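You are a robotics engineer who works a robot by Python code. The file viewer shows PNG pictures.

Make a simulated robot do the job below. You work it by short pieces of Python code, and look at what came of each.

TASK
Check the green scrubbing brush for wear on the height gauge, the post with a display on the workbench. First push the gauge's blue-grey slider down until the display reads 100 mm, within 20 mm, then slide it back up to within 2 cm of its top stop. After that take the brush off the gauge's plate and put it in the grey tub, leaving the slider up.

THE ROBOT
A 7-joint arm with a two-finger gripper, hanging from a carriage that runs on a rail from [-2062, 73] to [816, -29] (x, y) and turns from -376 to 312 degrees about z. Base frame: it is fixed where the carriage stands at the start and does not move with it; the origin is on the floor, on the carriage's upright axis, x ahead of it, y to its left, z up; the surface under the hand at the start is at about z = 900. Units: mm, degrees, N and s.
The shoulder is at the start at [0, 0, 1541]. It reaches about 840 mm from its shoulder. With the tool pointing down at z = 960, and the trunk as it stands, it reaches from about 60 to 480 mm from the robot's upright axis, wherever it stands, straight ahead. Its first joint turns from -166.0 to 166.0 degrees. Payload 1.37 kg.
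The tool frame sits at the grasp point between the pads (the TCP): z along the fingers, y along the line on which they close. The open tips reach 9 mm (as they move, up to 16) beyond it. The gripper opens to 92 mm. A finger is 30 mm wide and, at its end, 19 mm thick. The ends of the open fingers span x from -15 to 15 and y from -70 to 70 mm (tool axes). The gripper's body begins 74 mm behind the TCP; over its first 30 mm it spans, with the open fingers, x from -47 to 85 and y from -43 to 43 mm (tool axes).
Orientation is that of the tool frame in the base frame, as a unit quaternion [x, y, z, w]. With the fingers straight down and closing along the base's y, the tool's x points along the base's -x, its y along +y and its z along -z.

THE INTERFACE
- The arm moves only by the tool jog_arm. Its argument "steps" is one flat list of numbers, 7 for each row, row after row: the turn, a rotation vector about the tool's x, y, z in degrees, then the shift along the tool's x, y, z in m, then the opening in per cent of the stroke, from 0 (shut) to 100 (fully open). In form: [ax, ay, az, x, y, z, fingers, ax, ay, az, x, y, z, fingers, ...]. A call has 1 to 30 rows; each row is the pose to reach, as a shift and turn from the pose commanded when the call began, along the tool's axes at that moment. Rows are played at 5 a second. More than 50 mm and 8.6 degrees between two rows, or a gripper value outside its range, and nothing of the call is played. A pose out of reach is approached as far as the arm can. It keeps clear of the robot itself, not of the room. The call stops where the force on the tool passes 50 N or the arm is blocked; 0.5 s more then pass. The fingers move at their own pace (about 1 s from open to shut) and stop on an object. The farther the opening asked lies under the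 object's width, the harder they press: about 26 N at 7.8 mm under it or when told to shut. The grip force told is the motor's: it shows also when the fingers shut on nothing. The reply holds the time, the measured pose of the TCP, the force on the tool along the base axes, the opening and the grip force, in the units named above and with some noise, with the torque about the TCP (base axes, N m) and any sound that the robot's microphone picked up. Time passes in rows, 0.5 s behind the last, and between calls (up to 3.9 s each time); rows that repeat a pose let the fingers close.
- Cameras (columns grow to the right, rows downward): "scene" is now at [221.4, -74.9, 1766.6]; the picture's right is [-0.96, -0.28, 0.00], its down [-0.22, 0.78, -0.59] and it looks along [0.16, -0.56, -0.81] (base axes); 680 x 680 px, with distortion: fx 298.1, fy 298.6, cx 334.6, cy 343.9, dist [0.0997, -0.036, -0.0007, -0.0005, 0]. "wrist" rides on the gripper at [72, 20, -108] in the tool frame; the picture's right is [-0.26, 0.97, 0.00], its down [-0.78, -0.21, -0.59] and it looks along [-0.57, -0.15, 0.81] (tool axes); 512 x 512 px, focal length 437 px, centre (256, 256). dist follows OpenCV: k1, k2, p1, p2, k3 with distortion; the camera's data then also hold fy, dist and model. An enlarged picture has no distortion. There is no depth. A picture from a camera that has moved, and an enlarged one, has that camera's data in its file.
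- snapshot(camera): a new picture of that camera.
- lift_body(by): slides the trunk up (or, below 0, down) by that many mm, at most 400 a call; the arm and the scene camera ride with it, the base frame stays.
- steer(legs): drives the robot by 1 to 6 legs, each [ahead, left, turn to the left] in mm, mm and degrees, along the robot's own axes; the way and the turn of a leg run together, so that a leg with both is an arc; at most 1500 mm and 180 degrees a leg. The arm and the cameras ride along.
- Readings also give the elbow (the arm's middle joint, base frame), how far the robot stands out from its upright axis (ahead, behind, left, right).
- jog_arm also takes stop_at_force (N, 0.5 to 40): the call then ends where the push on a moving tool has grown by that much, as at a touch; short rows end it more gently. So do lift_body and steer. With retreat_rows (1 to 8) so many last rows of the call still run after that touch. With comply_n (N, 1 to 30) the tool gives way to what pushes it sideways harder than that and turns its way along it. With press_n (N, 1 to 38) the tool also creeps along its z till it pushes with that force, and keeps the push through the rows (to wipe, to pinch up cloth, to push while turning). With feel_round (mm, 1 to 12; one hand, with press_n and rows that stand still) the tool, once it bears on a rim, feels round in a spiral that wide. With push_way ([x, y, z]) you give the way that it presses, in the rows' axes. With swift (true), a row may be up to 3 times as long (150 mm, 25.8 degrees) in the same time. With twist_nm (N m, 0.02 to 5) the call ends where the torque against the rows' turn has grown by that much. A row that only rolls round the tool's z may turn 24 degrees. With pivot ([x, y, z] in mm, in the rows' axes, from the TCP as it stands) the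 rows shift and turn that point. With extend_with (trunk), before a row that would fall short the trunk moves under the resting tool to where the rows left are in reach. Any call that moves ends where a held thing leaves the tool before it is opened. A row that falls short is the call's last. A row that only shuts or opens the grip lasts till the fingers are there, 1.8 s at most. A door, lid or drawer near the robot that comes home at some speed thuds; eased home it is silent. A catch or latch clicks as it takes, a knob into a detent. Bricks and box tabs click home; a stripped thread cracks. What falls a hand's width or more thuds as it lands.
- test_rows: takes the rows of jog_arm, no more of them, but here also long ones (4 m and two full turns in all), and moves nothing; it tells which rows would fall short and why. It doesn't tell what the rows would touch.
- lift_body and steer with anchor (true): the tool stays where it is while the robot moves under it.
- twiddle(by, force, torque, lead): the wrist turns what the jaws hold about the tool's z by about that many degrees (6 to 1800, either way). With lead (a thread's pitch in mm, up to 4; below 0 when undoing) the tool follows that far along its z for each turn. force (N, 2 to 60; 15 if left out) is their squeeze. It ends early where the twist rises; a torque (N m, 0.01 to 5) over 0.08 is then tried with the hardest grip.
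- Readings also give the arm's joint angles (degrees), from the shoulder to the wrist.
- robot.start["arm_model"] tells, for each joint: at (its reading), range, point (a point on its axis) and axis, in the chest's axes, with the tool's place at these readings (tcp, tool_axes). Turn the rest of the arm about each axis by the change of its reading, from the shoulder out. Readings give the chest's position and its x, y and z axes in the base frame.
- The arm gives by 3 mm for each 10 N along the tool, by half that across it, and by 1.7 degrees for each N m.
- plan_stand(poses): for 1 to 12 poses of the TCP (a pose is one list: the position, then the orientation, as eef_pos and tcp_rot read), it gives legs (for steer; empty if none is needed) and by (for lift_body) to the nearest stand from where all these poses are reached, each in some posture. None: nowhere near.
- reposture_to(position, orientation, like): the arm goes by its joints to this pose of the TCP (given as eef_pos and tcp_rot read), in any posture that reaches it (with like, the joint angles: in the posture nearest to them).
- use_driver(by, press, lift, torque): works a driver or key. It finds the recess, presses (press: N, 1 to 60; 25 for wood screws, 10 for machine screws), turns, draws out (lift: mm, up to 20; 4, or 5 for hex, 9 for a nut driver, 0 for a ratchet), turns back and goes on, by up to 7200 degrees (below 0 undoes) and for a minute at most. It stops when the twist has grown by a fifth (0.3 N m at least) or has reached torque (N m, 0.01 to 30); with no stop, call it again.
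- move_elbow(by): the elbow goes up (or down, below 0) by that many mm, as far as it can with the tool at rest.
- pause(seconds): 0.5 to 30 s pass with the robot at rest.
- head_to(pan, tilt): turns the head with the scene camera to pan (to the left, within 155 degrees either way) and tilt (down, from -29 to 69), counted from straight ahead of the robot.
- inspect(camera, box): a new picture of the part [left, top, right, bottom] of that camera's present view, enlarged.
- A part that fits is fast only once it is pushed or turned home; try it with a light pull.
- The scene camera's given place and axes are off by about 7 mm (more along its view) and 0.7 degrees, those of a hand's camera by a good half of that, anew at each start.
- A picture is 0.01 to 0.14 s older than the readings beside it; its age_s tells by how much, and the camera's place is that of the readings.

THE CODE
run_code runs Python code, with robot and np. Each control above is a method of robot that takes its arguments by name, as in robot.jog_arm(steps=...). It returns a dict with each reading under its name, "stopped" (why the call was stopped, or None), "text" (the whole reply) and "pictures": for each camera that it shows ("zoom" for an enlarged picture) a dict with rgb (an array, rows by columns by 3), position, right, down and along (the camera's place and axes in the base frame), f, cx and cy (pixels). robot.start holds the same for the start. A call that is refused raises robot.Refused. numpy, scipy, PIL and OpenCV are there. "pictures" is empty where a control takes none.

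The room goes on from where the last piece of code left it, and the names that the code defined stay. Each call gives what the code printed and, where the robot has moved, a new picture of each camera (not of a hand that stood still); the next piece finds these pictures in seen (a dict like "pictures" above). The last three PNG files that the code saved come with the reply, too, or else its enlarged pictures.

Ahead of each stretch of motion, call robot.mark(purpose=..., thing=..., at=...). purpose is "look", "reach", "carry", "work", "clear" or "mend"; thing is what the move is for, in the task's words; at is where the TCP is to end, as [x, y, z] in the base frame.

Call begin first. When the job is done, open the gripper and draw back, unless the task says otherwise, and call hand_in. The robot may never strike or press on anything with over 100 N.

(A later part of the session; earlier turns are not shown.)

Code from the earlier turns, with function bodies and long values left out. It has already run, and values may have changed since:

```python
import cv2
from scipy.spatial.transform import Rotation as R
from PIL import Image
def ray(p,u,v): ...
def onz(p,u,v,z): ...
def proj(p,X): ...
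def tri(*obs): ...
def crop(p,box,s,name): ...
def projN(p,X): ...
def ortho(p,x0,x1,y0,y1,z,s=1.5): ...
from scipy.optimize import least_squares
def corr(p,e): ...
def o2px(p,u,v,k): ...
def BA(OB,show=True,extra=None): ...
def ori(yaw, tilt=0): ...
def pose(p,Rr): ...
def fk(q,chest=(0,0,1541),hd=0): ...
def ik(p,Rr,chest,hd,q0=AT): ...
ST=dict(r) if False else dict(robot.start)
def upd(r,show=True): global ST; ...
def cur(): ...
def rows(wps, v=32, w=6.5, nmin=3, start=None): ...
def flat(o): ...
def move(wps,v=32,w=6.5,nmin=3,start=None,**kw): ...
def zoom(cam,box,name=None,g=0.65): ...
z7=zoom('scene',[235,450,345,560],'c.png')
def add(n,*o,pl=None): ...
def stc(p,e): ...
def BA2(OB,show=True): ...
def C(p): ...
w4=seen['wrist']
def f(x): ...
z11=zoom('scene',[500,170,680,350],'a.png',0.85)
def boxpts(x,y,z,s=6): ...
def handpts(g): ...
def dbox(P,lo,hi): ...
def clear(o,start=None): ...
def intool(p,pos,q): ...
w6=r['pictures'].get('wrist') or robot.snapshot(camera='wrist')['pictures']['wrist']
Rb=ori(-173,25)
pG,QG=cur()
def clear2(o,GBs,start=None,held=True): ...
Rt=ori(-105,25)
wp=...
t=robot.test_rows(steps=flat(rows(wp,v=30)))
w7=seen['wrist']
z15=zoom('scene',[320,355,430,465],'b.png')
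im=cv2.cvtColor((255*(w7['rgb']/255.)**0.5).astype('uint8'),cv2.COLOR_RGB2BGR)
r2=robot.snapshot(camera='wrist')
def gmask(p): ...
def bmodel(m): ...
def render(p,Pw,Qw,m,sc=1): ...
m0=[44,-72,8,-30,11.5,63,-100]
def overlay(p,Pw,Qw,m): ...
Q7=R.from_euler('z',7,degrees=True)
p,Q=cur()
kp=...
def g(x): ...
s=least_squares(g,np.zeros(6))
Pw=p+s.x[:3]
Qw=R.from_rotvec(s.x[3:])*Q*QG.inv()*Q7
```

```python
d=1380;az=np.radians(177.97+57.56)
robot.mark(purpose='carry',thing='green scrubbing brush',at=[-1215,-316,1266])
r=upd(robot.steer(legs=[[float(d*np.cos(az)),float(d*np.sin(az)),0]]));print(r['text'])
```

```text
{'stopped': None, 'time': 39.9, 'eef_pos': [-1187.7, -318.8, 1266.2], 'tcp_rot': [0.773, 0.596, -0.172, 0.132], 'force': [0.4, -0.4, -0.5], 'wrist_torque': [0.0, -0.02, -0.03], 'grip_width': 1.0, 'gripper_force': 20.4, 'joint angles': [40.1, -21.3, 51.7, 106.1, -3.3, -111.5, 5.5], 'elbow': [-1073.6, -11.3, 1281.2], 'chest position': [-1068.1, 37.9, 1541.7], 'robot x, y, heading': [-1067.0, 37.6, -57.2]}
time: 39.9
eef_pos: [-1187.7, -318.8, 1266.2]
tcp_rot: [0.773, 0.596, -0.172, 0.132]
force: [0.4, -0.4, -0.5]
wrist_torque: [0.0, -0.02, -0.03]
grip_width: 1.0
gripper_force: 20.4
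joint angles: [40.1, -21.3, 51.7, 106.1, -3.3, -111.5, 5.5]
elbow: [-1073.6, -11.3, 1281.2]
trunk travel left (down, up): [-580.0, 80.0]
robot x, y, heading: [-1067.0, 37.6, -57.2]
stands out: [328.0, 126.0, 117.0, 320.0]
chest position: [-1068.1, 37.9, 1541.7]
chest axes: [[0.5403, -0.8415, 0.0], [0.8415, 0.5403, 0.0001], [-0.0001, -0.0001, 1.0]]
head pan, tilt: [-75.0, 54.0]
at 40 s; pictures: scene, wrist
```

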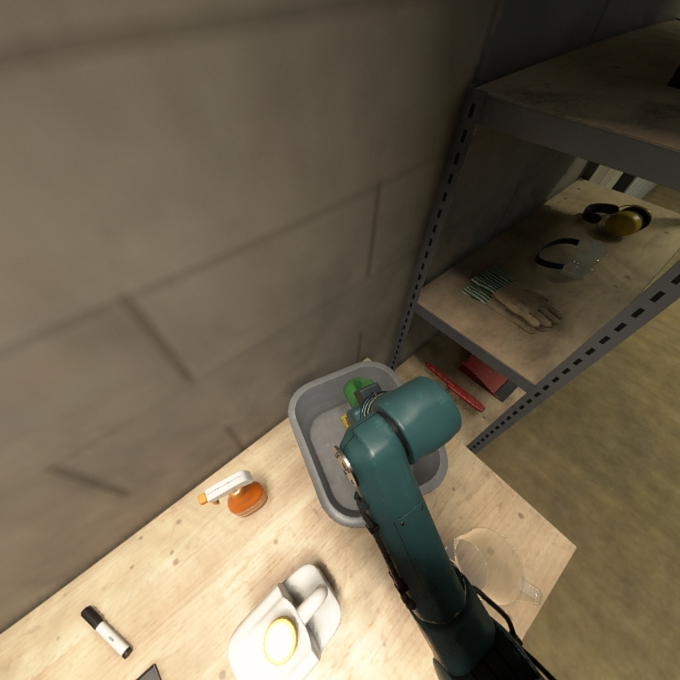

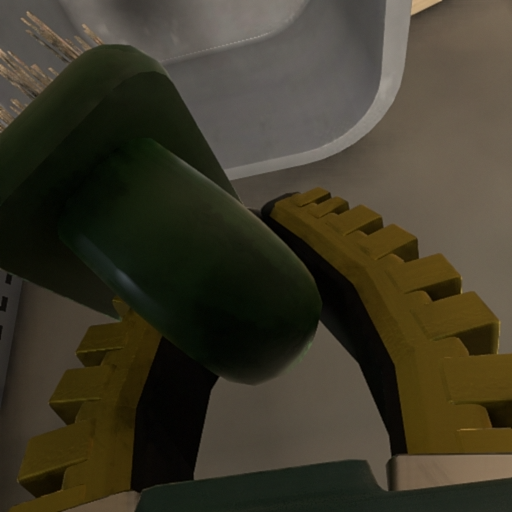

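```python
s4=seen['scene'];s4['cam']='s';w8=seen['wrist'];w8['cam']='w'
z16=zoom('scene',[270,340,470,540],'a.png',0.85)
z17=zoom('scene',[400,480,600,680],'b.png',1.2)
Image.fromarray(np.hstack([ortho(C(p_),-1480,-980,-620,-100,1040,1.0) for p_ in (z16,z11,w8)])).save('c.png')
```

```text
at 40 s; pictures: a.png, b.png, c.png
```

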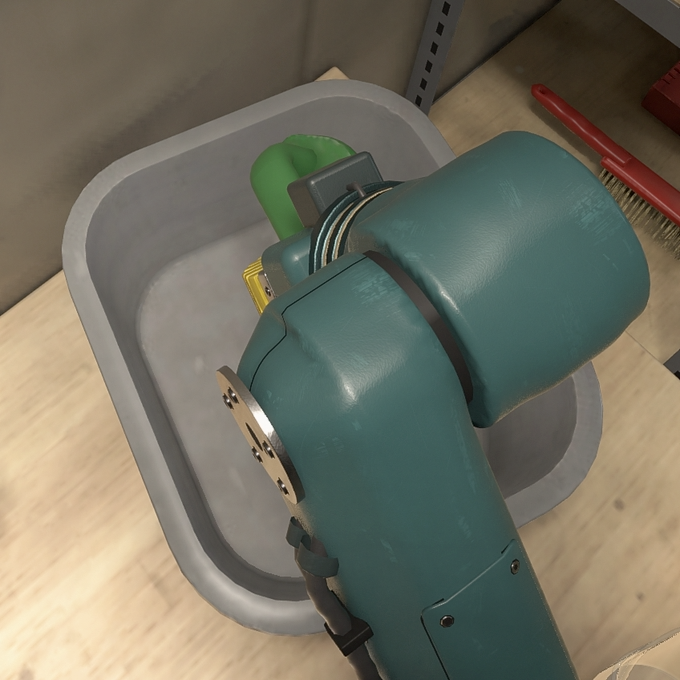

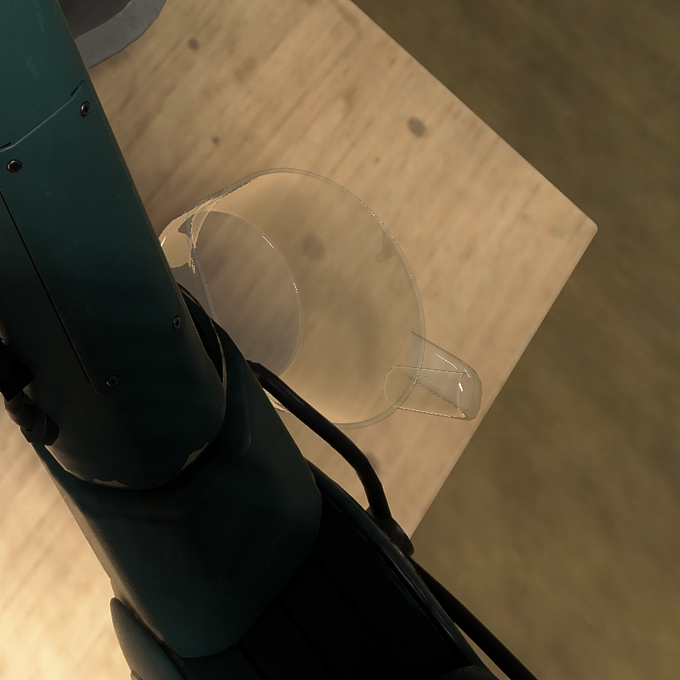

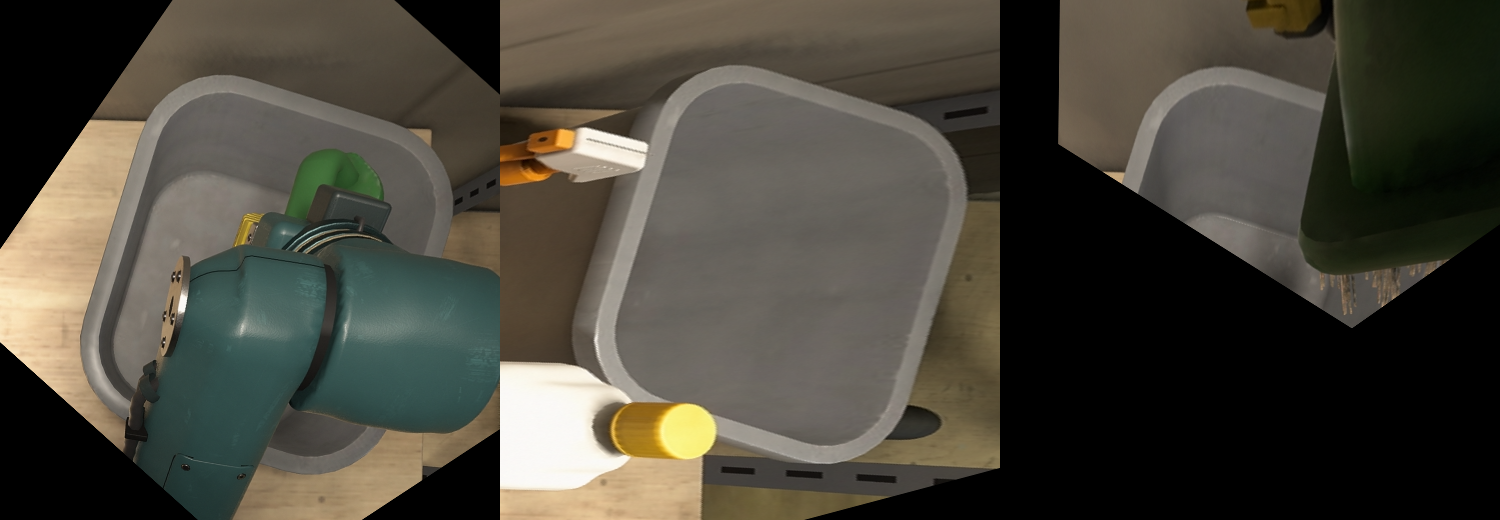

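```python
p7=np.array([164.6,-365.4,1266.8]);Qc=R.from_quat([0.775,0.594,-0.172,0.131])
Bt=Qc.inv().apply(Pw-p7);BQ=Qc.inv()*Qw
path,body,_=bmodel(m0);bris=np.array([(x,s*y,-67) for x,y in [(55,20),(-10,27),(-45,27),(-65,21),(-88,4)] for s in (-1,1)])
BPt=Bt+BQ.apply(np.vstack([body,bris,path]))
ax=np.array([np.cos(np.radians(72)),np.sin(np.radians(72)),0]);ay=np.cross([0,0,1],ax);tc=np.array([-1247,-346,0])
Rp=R.from_rotvec(ax*np.radians(-17))*ori(-104,32)
print('brush ypr',(Rp*BQ).as_euler('ZYX',degrees=True),'tool z',Rp.apply([0,0,1]))
B=Rp.apply(BPt);print(B.min(0),B.max(0),B.mean(0))
def tubclear(P):
    P=P[P[:,2]<1055]
    if not len(P): return None
    k=np.clip((P[:,2]-908)/137,0,1);a=135+35*k;b=113+30*k;rr=55
    q=np.stack([abs((P-tc)@ax)-a+rr,abs((P-tc)@ay)-b+rr],1)
    return round(float((rr-np.linalg.norm(np.maximum(q,0),axis=1)-np.minimum(q.max(1),0)).min()))
tp=np.array([-1238,-357,908-B[:,2].min()]);print(tp)
for dz in (100,50,20,0,-10): print(dz,tubclear(tp+[0,0,dz]+Rp.apply(handpts(55))),tubclear(tp+[0,0,dz]+B))
wp=[([-1232,-353,1125],Rp,0),(tp+[0,0,25],Rp,0)]
print(robot.test_rows(steps=flat(rows(wp+[(tp+[0,0,-15],Rp,0)])))['text'])
q,e=ik(tp,Rp,ST['chest position'],-57.3,np.array(ST['joint angles']));print(q,e,fk(q,ST['chest position'],-57.3)[2])
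print('beaker',onz(C(z17),230,300,906),[onz(C(z17),310,297,z) for z in (1050,1080,1110)])
```

```text
brush ypr [71.8 -7.3 19.9] tool z [ 0.1 -0.6 -0.8]
[-72.7 -87.3 -66.2] [15.2 73.9 22.2] [-31.8 -14.8 -23.8]
[-1238.   -357.    974.2]
100 102 61
50 50 48
20 32 40
0 29 35
-10 27 33
every row is in reach
[ 59.4  -9.9  21.3  73.   25.7 -56.2 -16.9] 0.0043457386573506705 [[-1068.1    37.9  1640. ]
 [-1068.1    37.9  1541.7]
 [-1056.1    61.9  1388.2]
 [-1085.4     3.6  1242.2]
 [-1125.5   -76.1  1198.2]
 [-1261.7  -225.4  1152.7]
 [-1254.2  -266.7  1096.7]]
beaker [-1241.     1.   906.] [array([-1237.1,    -1.8,  1050. ]), array([-1227.7,    -9.7,  1080. ]), array([-1218.3,   -17.5,  1110. ])]
at 40 s; pictures: scene, wrist
```

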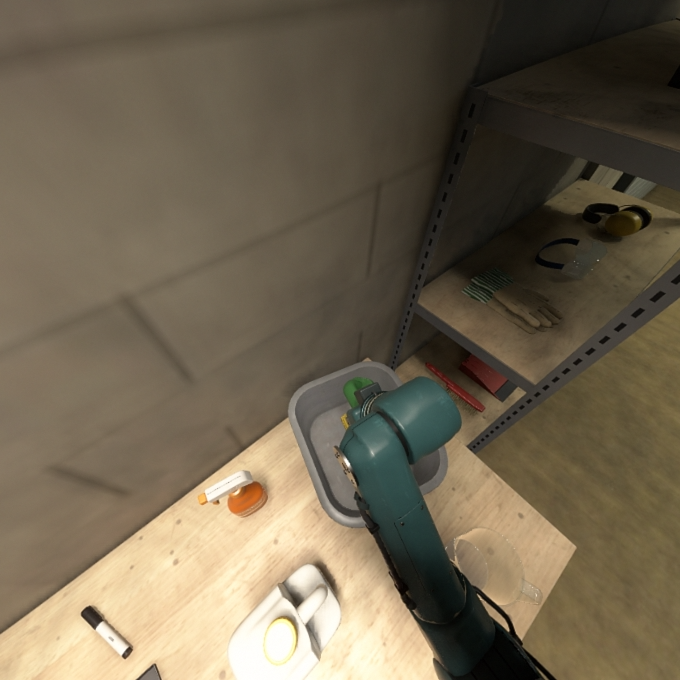

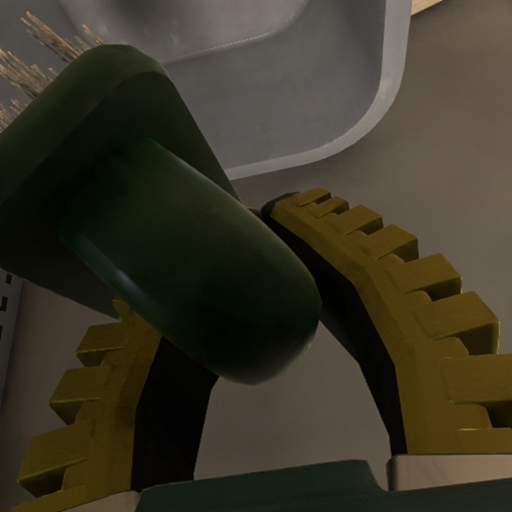

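```python
tp=np.array([-1236,-358,974.])
robot.mark(purpose='carry',thing='green scrubbing brush',at=[float(a) for a in tp])
wp=[([-1230,-354,1125],Rp,0),(tp+[0,0,22],Rp,0)]
r=move(wp,v=28)
if not r['stopped'] and np.linalg.norm(r['force'])<3:
    r=move([(tp+[0,0,-22],Rp,0)],v=4,stop_at_force=3)
print(r['text'])
z18=zoom('scene',[270,340,470,540],'a.png',0.85)
```

```text
{'stopped': None, 'time': 42.7, 'eef_pos': [-1236.8, -358.7, 997.4], 'tcp_rot': [0.771, 0.552, -0.134, 0.287], 'force': [-0.4, -0.5, -0.8], 'wrist_torque': [0.01, 0.0, -0.03], 'grip_width': 0.4, 'gripper_force': 20.5, 'joint angles': [59.0, -11.9, 23.3, 77.0, 24.5, -59.8, -14.5], 'elbow': [-1083.0, 7.5, 1240.6], 'chest position': [-1068.3, 37.8, 1541.7], 'robot x, y, heading': [-1067.1, 37.6, -57.2]}
{'stopped': "stopped in row 9: the force on the tool changed by as much as was asked; the commanded pose now lies on the row's line, as far along as the tool got", 'time': 45.1, 'eef_pos': [-1235.8, -358.6, 971.1], 'tcp_rot': [0.772, 0.552, -0.134, 0.286], 'force': [0.1, 0.4, -1.4], 'wrist_torque': [-0.02, -0.06, -0.02], 'grip_width': 0.9, 'gripper_force': 21.3, 'joint angles': [59.0, -9.3, 20.7, 72.7, 25.7, -55.9, -16.6], 'elbow': [-1084.8, 0.8, 1242.5], 'chest position': [-1068.3, 37.9, 1541.7], 'robot x, y, heading': [-1067.1, 37.6, -57.2]}
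time: 45.1
eef_pos: [-1235.8, -358.6, 971.1]
tcp_rot: [0.772, 0.552, -0.134, 0.286]
force: [0.1, 0.4, -1.4]
wrist_torque: [-0.02, -0.06, -0.02]
grip_width: 0.9
gripper_force: 21.3
joint angles: [59.0, -9.3, 20.7, 72.7, 25.7, -55.9, -16.6]
elbow: [-1084.8, 0.8, 1242.5]
joints allow a turn about the tool's z of: [190.0, -150.0]
trunk travel left (down, up): [-580.0, 80.0]
robot x, y, heading: [-1067.1, 37.6, -57.2]
stands out: [328.0, 94.0, 96.0, 384.0]
chest position: [-1068.3, 37.9, 1541.7]
chest axes: [[0.5403, -0.8415, 0.0], [0.8415, 0.5403, 0.0001], [0.0, -0.0001, 1.0]]
head pan, tilt: [-75.0, 54.0]
stopped in row 9: the force on the tool changed by as much as was asked; the commanded pose now lies on the row's line, as far along as the tool got
at 45 s; pictures: scene, wrist, a.png
```

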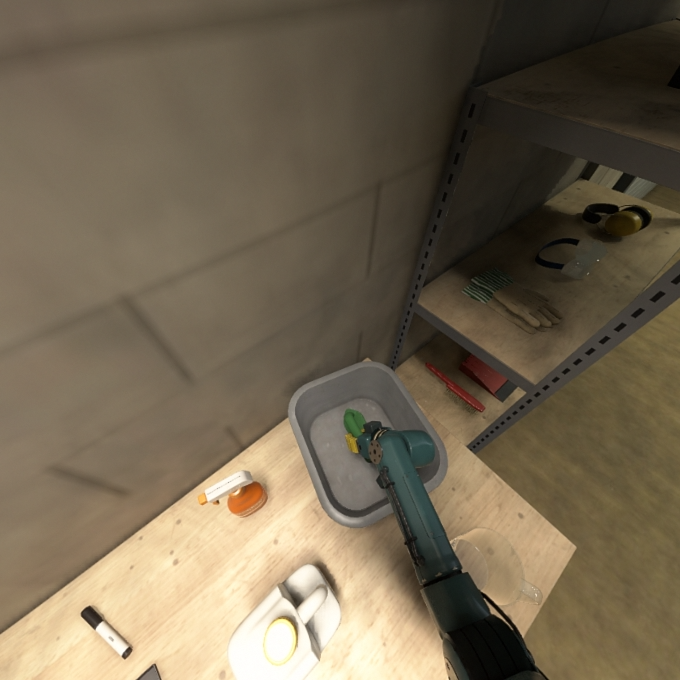

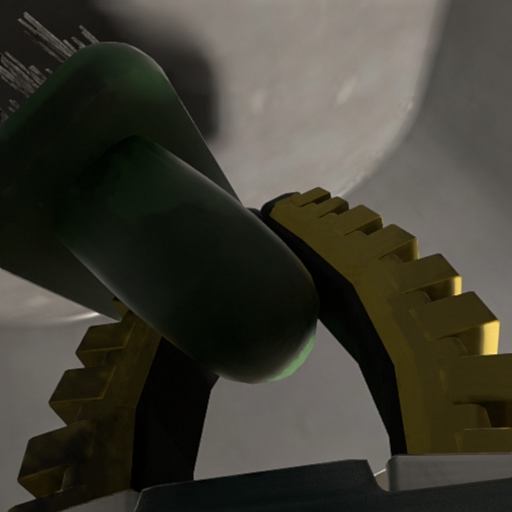

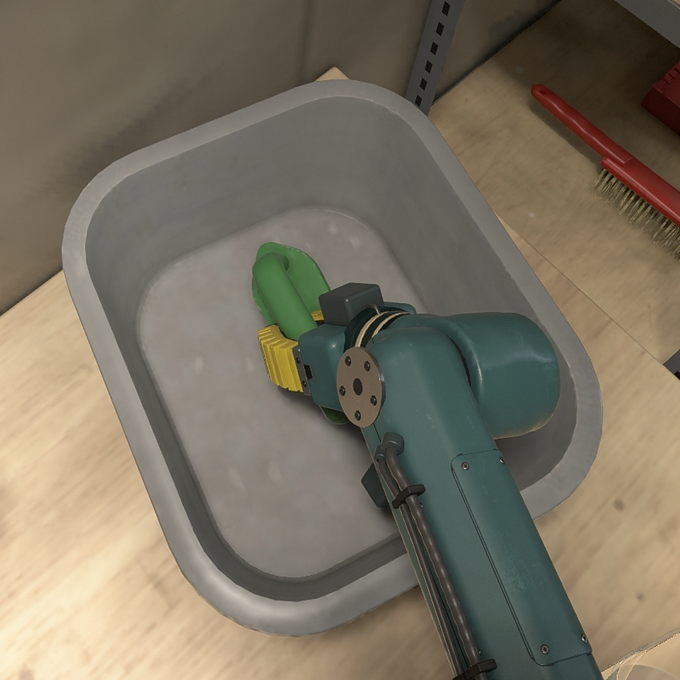

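```python
p,Q=cur()
robot.mark(purpose='clear',thing='green scrubbing brush',at=[float(a) for a in p+[-5,2,4]])
r=move([(p+[-5,2,4],Q,65)],nmin=6)
print(r['text'])
z19=zoom('scene',[270,340,470,540],'a.png',0.85)
```

```text
{'stopped': None, 'time': 46.4, 'eef_pos': [-1241.0, -357.0, 977.2], 'tcp_rot': [0.771, 0.552, -0.139, 0.284], 'force': [0.1, 0.5, 2.9], 'wrist_torque': [0.02, 0.05, -0.05], 'grip_width': 60.0, 'gripper_force': 1.9, 'joint angles': [59.7, -10.1, 21.3, 73.8, 25.3, -56.6, -17.0], 'elbow': [-1088.9, 7.1, 1239.2], 'chest position': [-1068.3, 37.8, 1541.7], 'robot x, y, heading': [-1067.1, 37.6, -57.2]}
time: 46.4
eef_pos: [-1241.0, -357.0, 977.2]
tcp_rot: [0.771, 0.552, -0.139, 0.284]
force: [0.1, 0.5, 2.9]
wrist_torque: [0.02, 0.05, -0.05]
grip_width: 60.0
gripper_force: 1.9
joint angles: [59.7, -10.1, 21.3, 73.8, 25.3, -56.6, -17.0]
elbow: [-1088.9, 7.1, 1239.2]
joints allow a turn about the tool's z of: [190.0, -150.0]
trunk travel left (down, up): [-580.0, 80.0]
robot x, y, heading: [-1067.1, 37.6, -57.2]
stands out: [328.0, 94.0, 98.0, 403.0]
chest position: [-1068.3, 37.8, 1541.7]
chest axes: [[0.5403, -0.8415, 0.0], [0.8415, 0.5403, 0.0], [0.0, 0.0, 1.0]]
head pan, tilt: [-75.0, 54.0]
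at 46 s; pictures: scene, wrist, a.png
```

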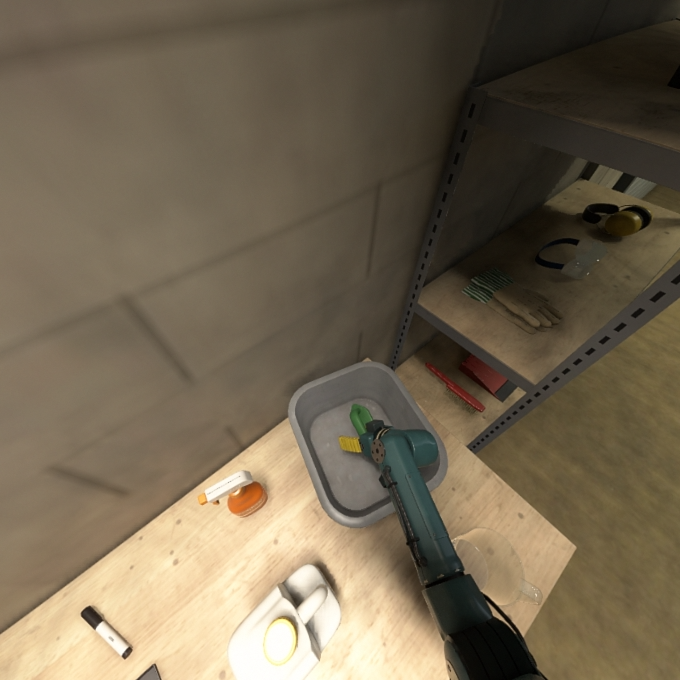

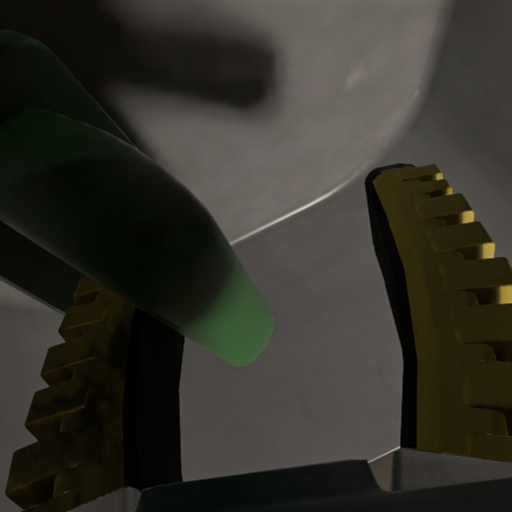

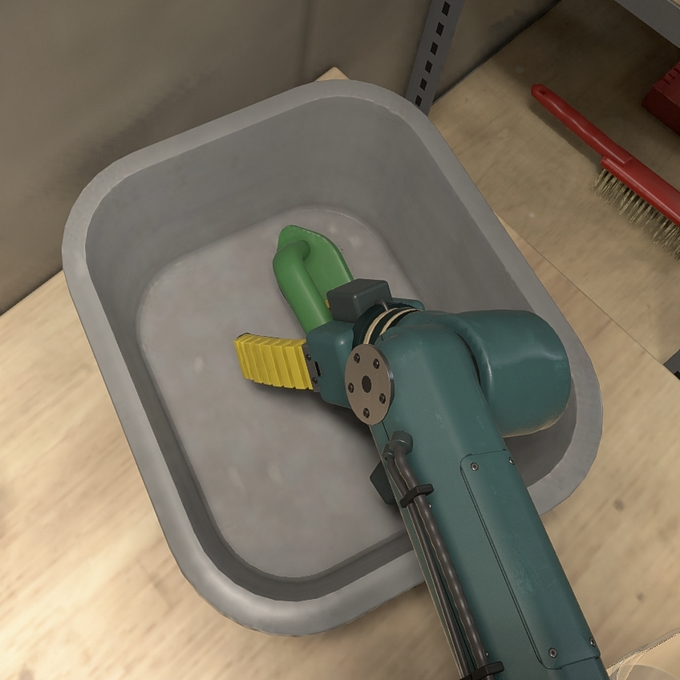

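```python
p,Q=cur()
dv=Q.apply([-0.28,-0.05,-0.96]);print(dv)
for s_ in (0,20,40,60,70): print(tubclear(p+dv*s_+Q.apply(handpts(65))))
robot.mark(purpose='clear',thing='green scrubbing brush',at=[float(a) for a in p+dv*70])
r=move([(p+dv*70,Q,65)],v=12)
z19=zoom('scene',[270,340,470,540],'a.png',0.85)
```

```text
[-0.2  0.4  0.9]
31
28
33
56
59
{'stopped': None, 'time': 48.3, 'eef_pos': [-1257.1, -331.1, 1036.3], 'tcp_rot': [0.771, 0.553, -0.137, 0.285], 'force': [-0.3, -0.1, 0.6], 'wrist_torque': [-0.01, 0.01, 0.0], 'grip_width': 60.0, 'gripper_force': 2.2, 'joint angles': [64.6, -17.3, 28.2, 85.3, 25.3, -68.9, -16.5], 'elbow': [-1077.7, 22.6, 1245.4], 'chest position': [-1068.3, 37.8, 1541.7], 'robot x, y, heading': [-1067.1, 37.6, -57.2]}
at 48 s; pictures: scene, wrist, a.png
```

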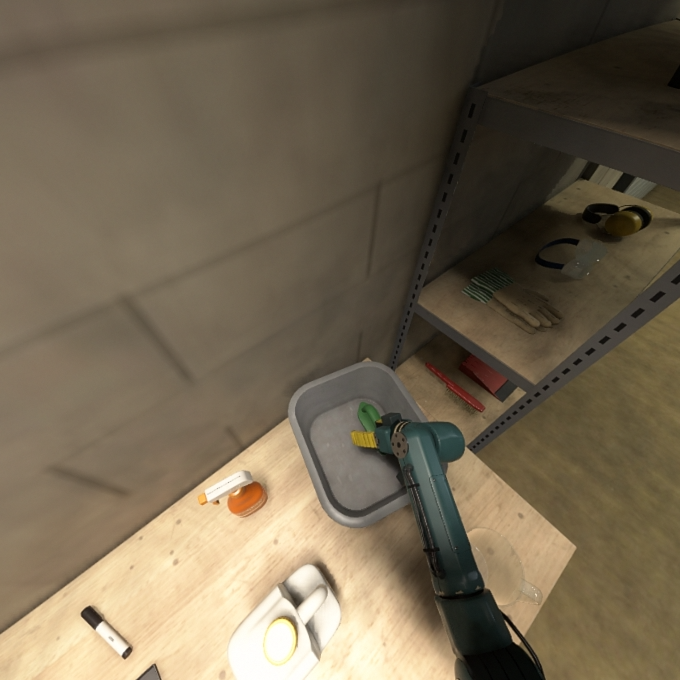

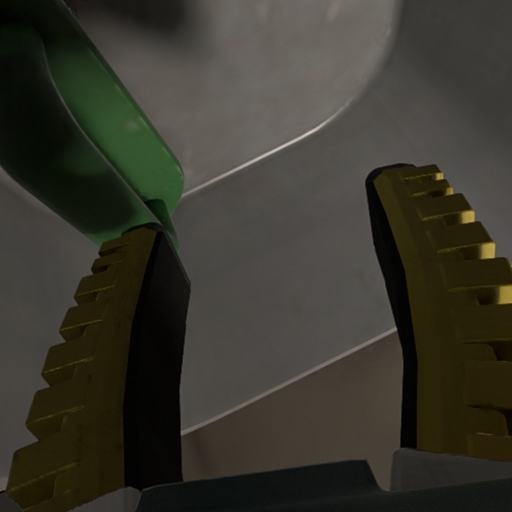

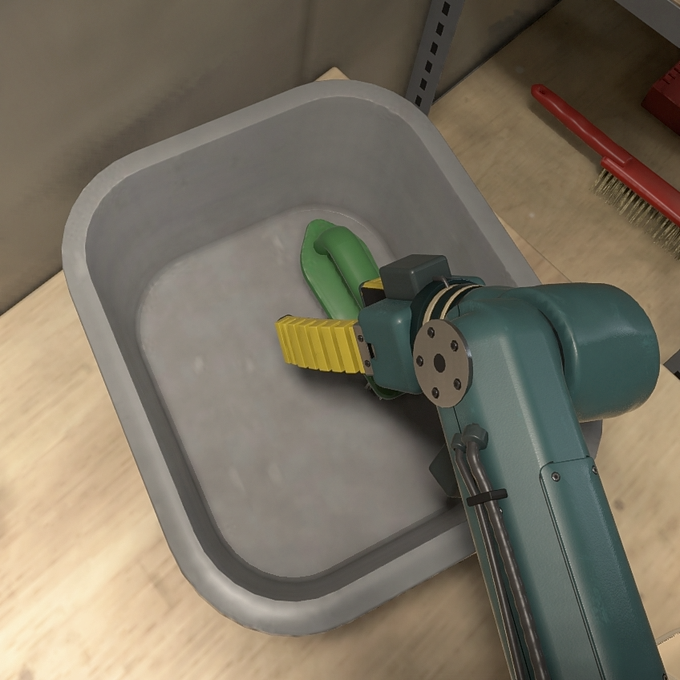

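```python
p,Q=cur()
robot.mark(purpose='clear',thing='grey tub',at=[-1270,-250,1180])
r=move([([-1270,-250,1180],Q,100)],v=30)
z20=zoom('scene',[270,340,470,540],'a.png',0.85)
s5=robot.snapshot(camera='scene')['pictures']['scene'];s5['cam']='s'
print('jug cap',tri((C(z11),540,303),(C(s5),280,641)),'spray',tri((C(z11),225,207),(C(s5),228,484)))
```

```text
{'stopped': None, 'time': 50.4, 'eef_pos': [-1269.8, -250.1, 1181.8], 'tcp_rot': [0.775, 0.549, -0.138, 0.282], 'force': [0.0, 0.0, 0.4], 'wrist_torque': [0.01, 0.0, -0.02], 'grip_width': 90.6, 'gripper_force': 0.2, 'joint angles': [76.6, -31.1, 43.3, 109.4, 28.9, -96.8, -14.7], 'elbow': [-1057.6, 48.1, 1260.7], 'chest position': [-1068.3, 37.8, 1541.7], 'robot x, y, heading': [-1067.1, 37.6, -57.2]}
jug cap (array([-902.5, -192.4, 1168.7]), [5.9, 5.9]) spray (array([-942.1, -443.6, 1115. ]), [7.5, 7.5])
at 50 s; pictures: scene, wrist, a.png
```

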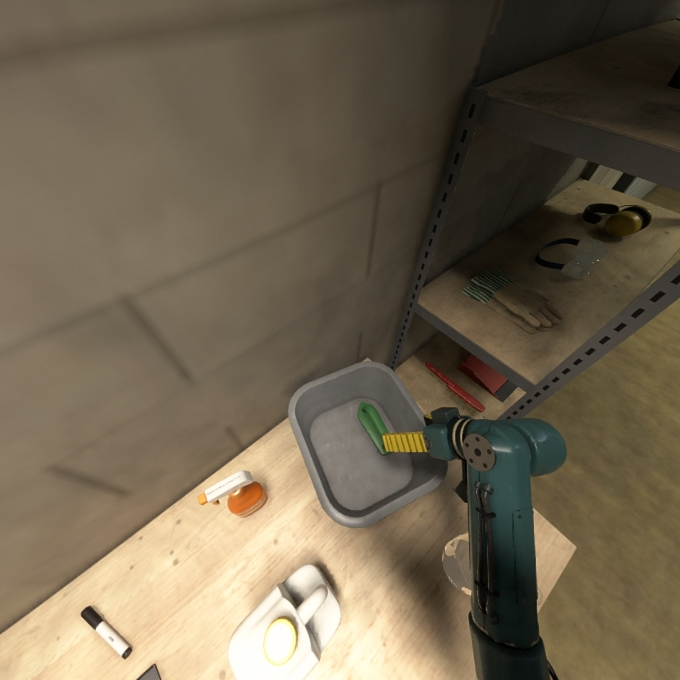

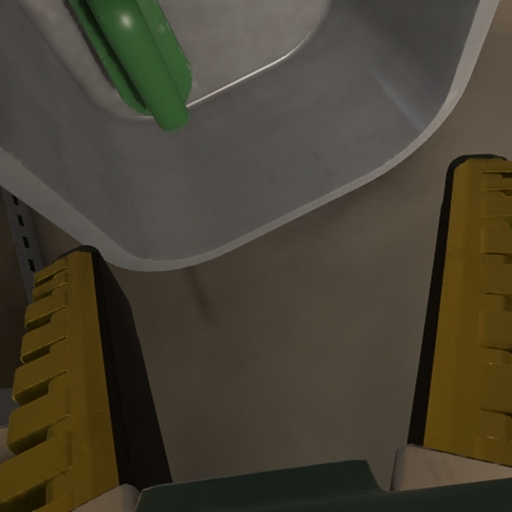

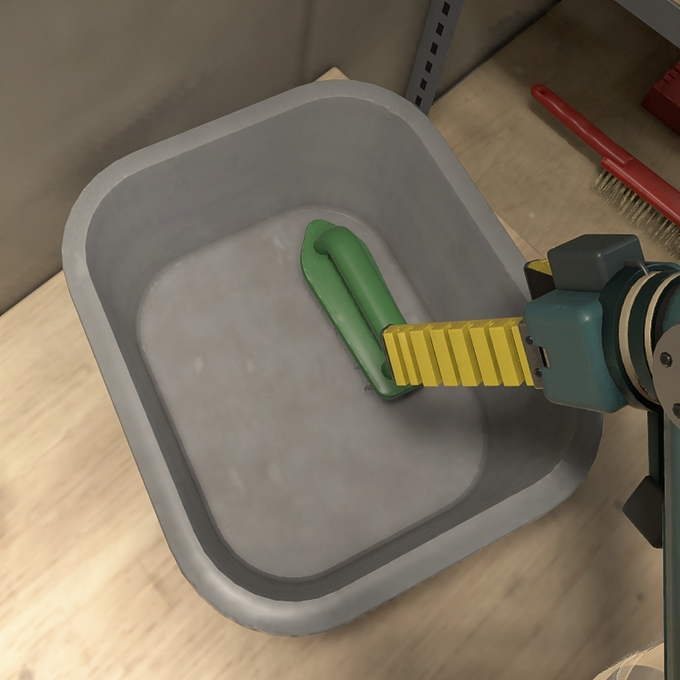

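Request:
hand_in()

```text
Handed in.
```

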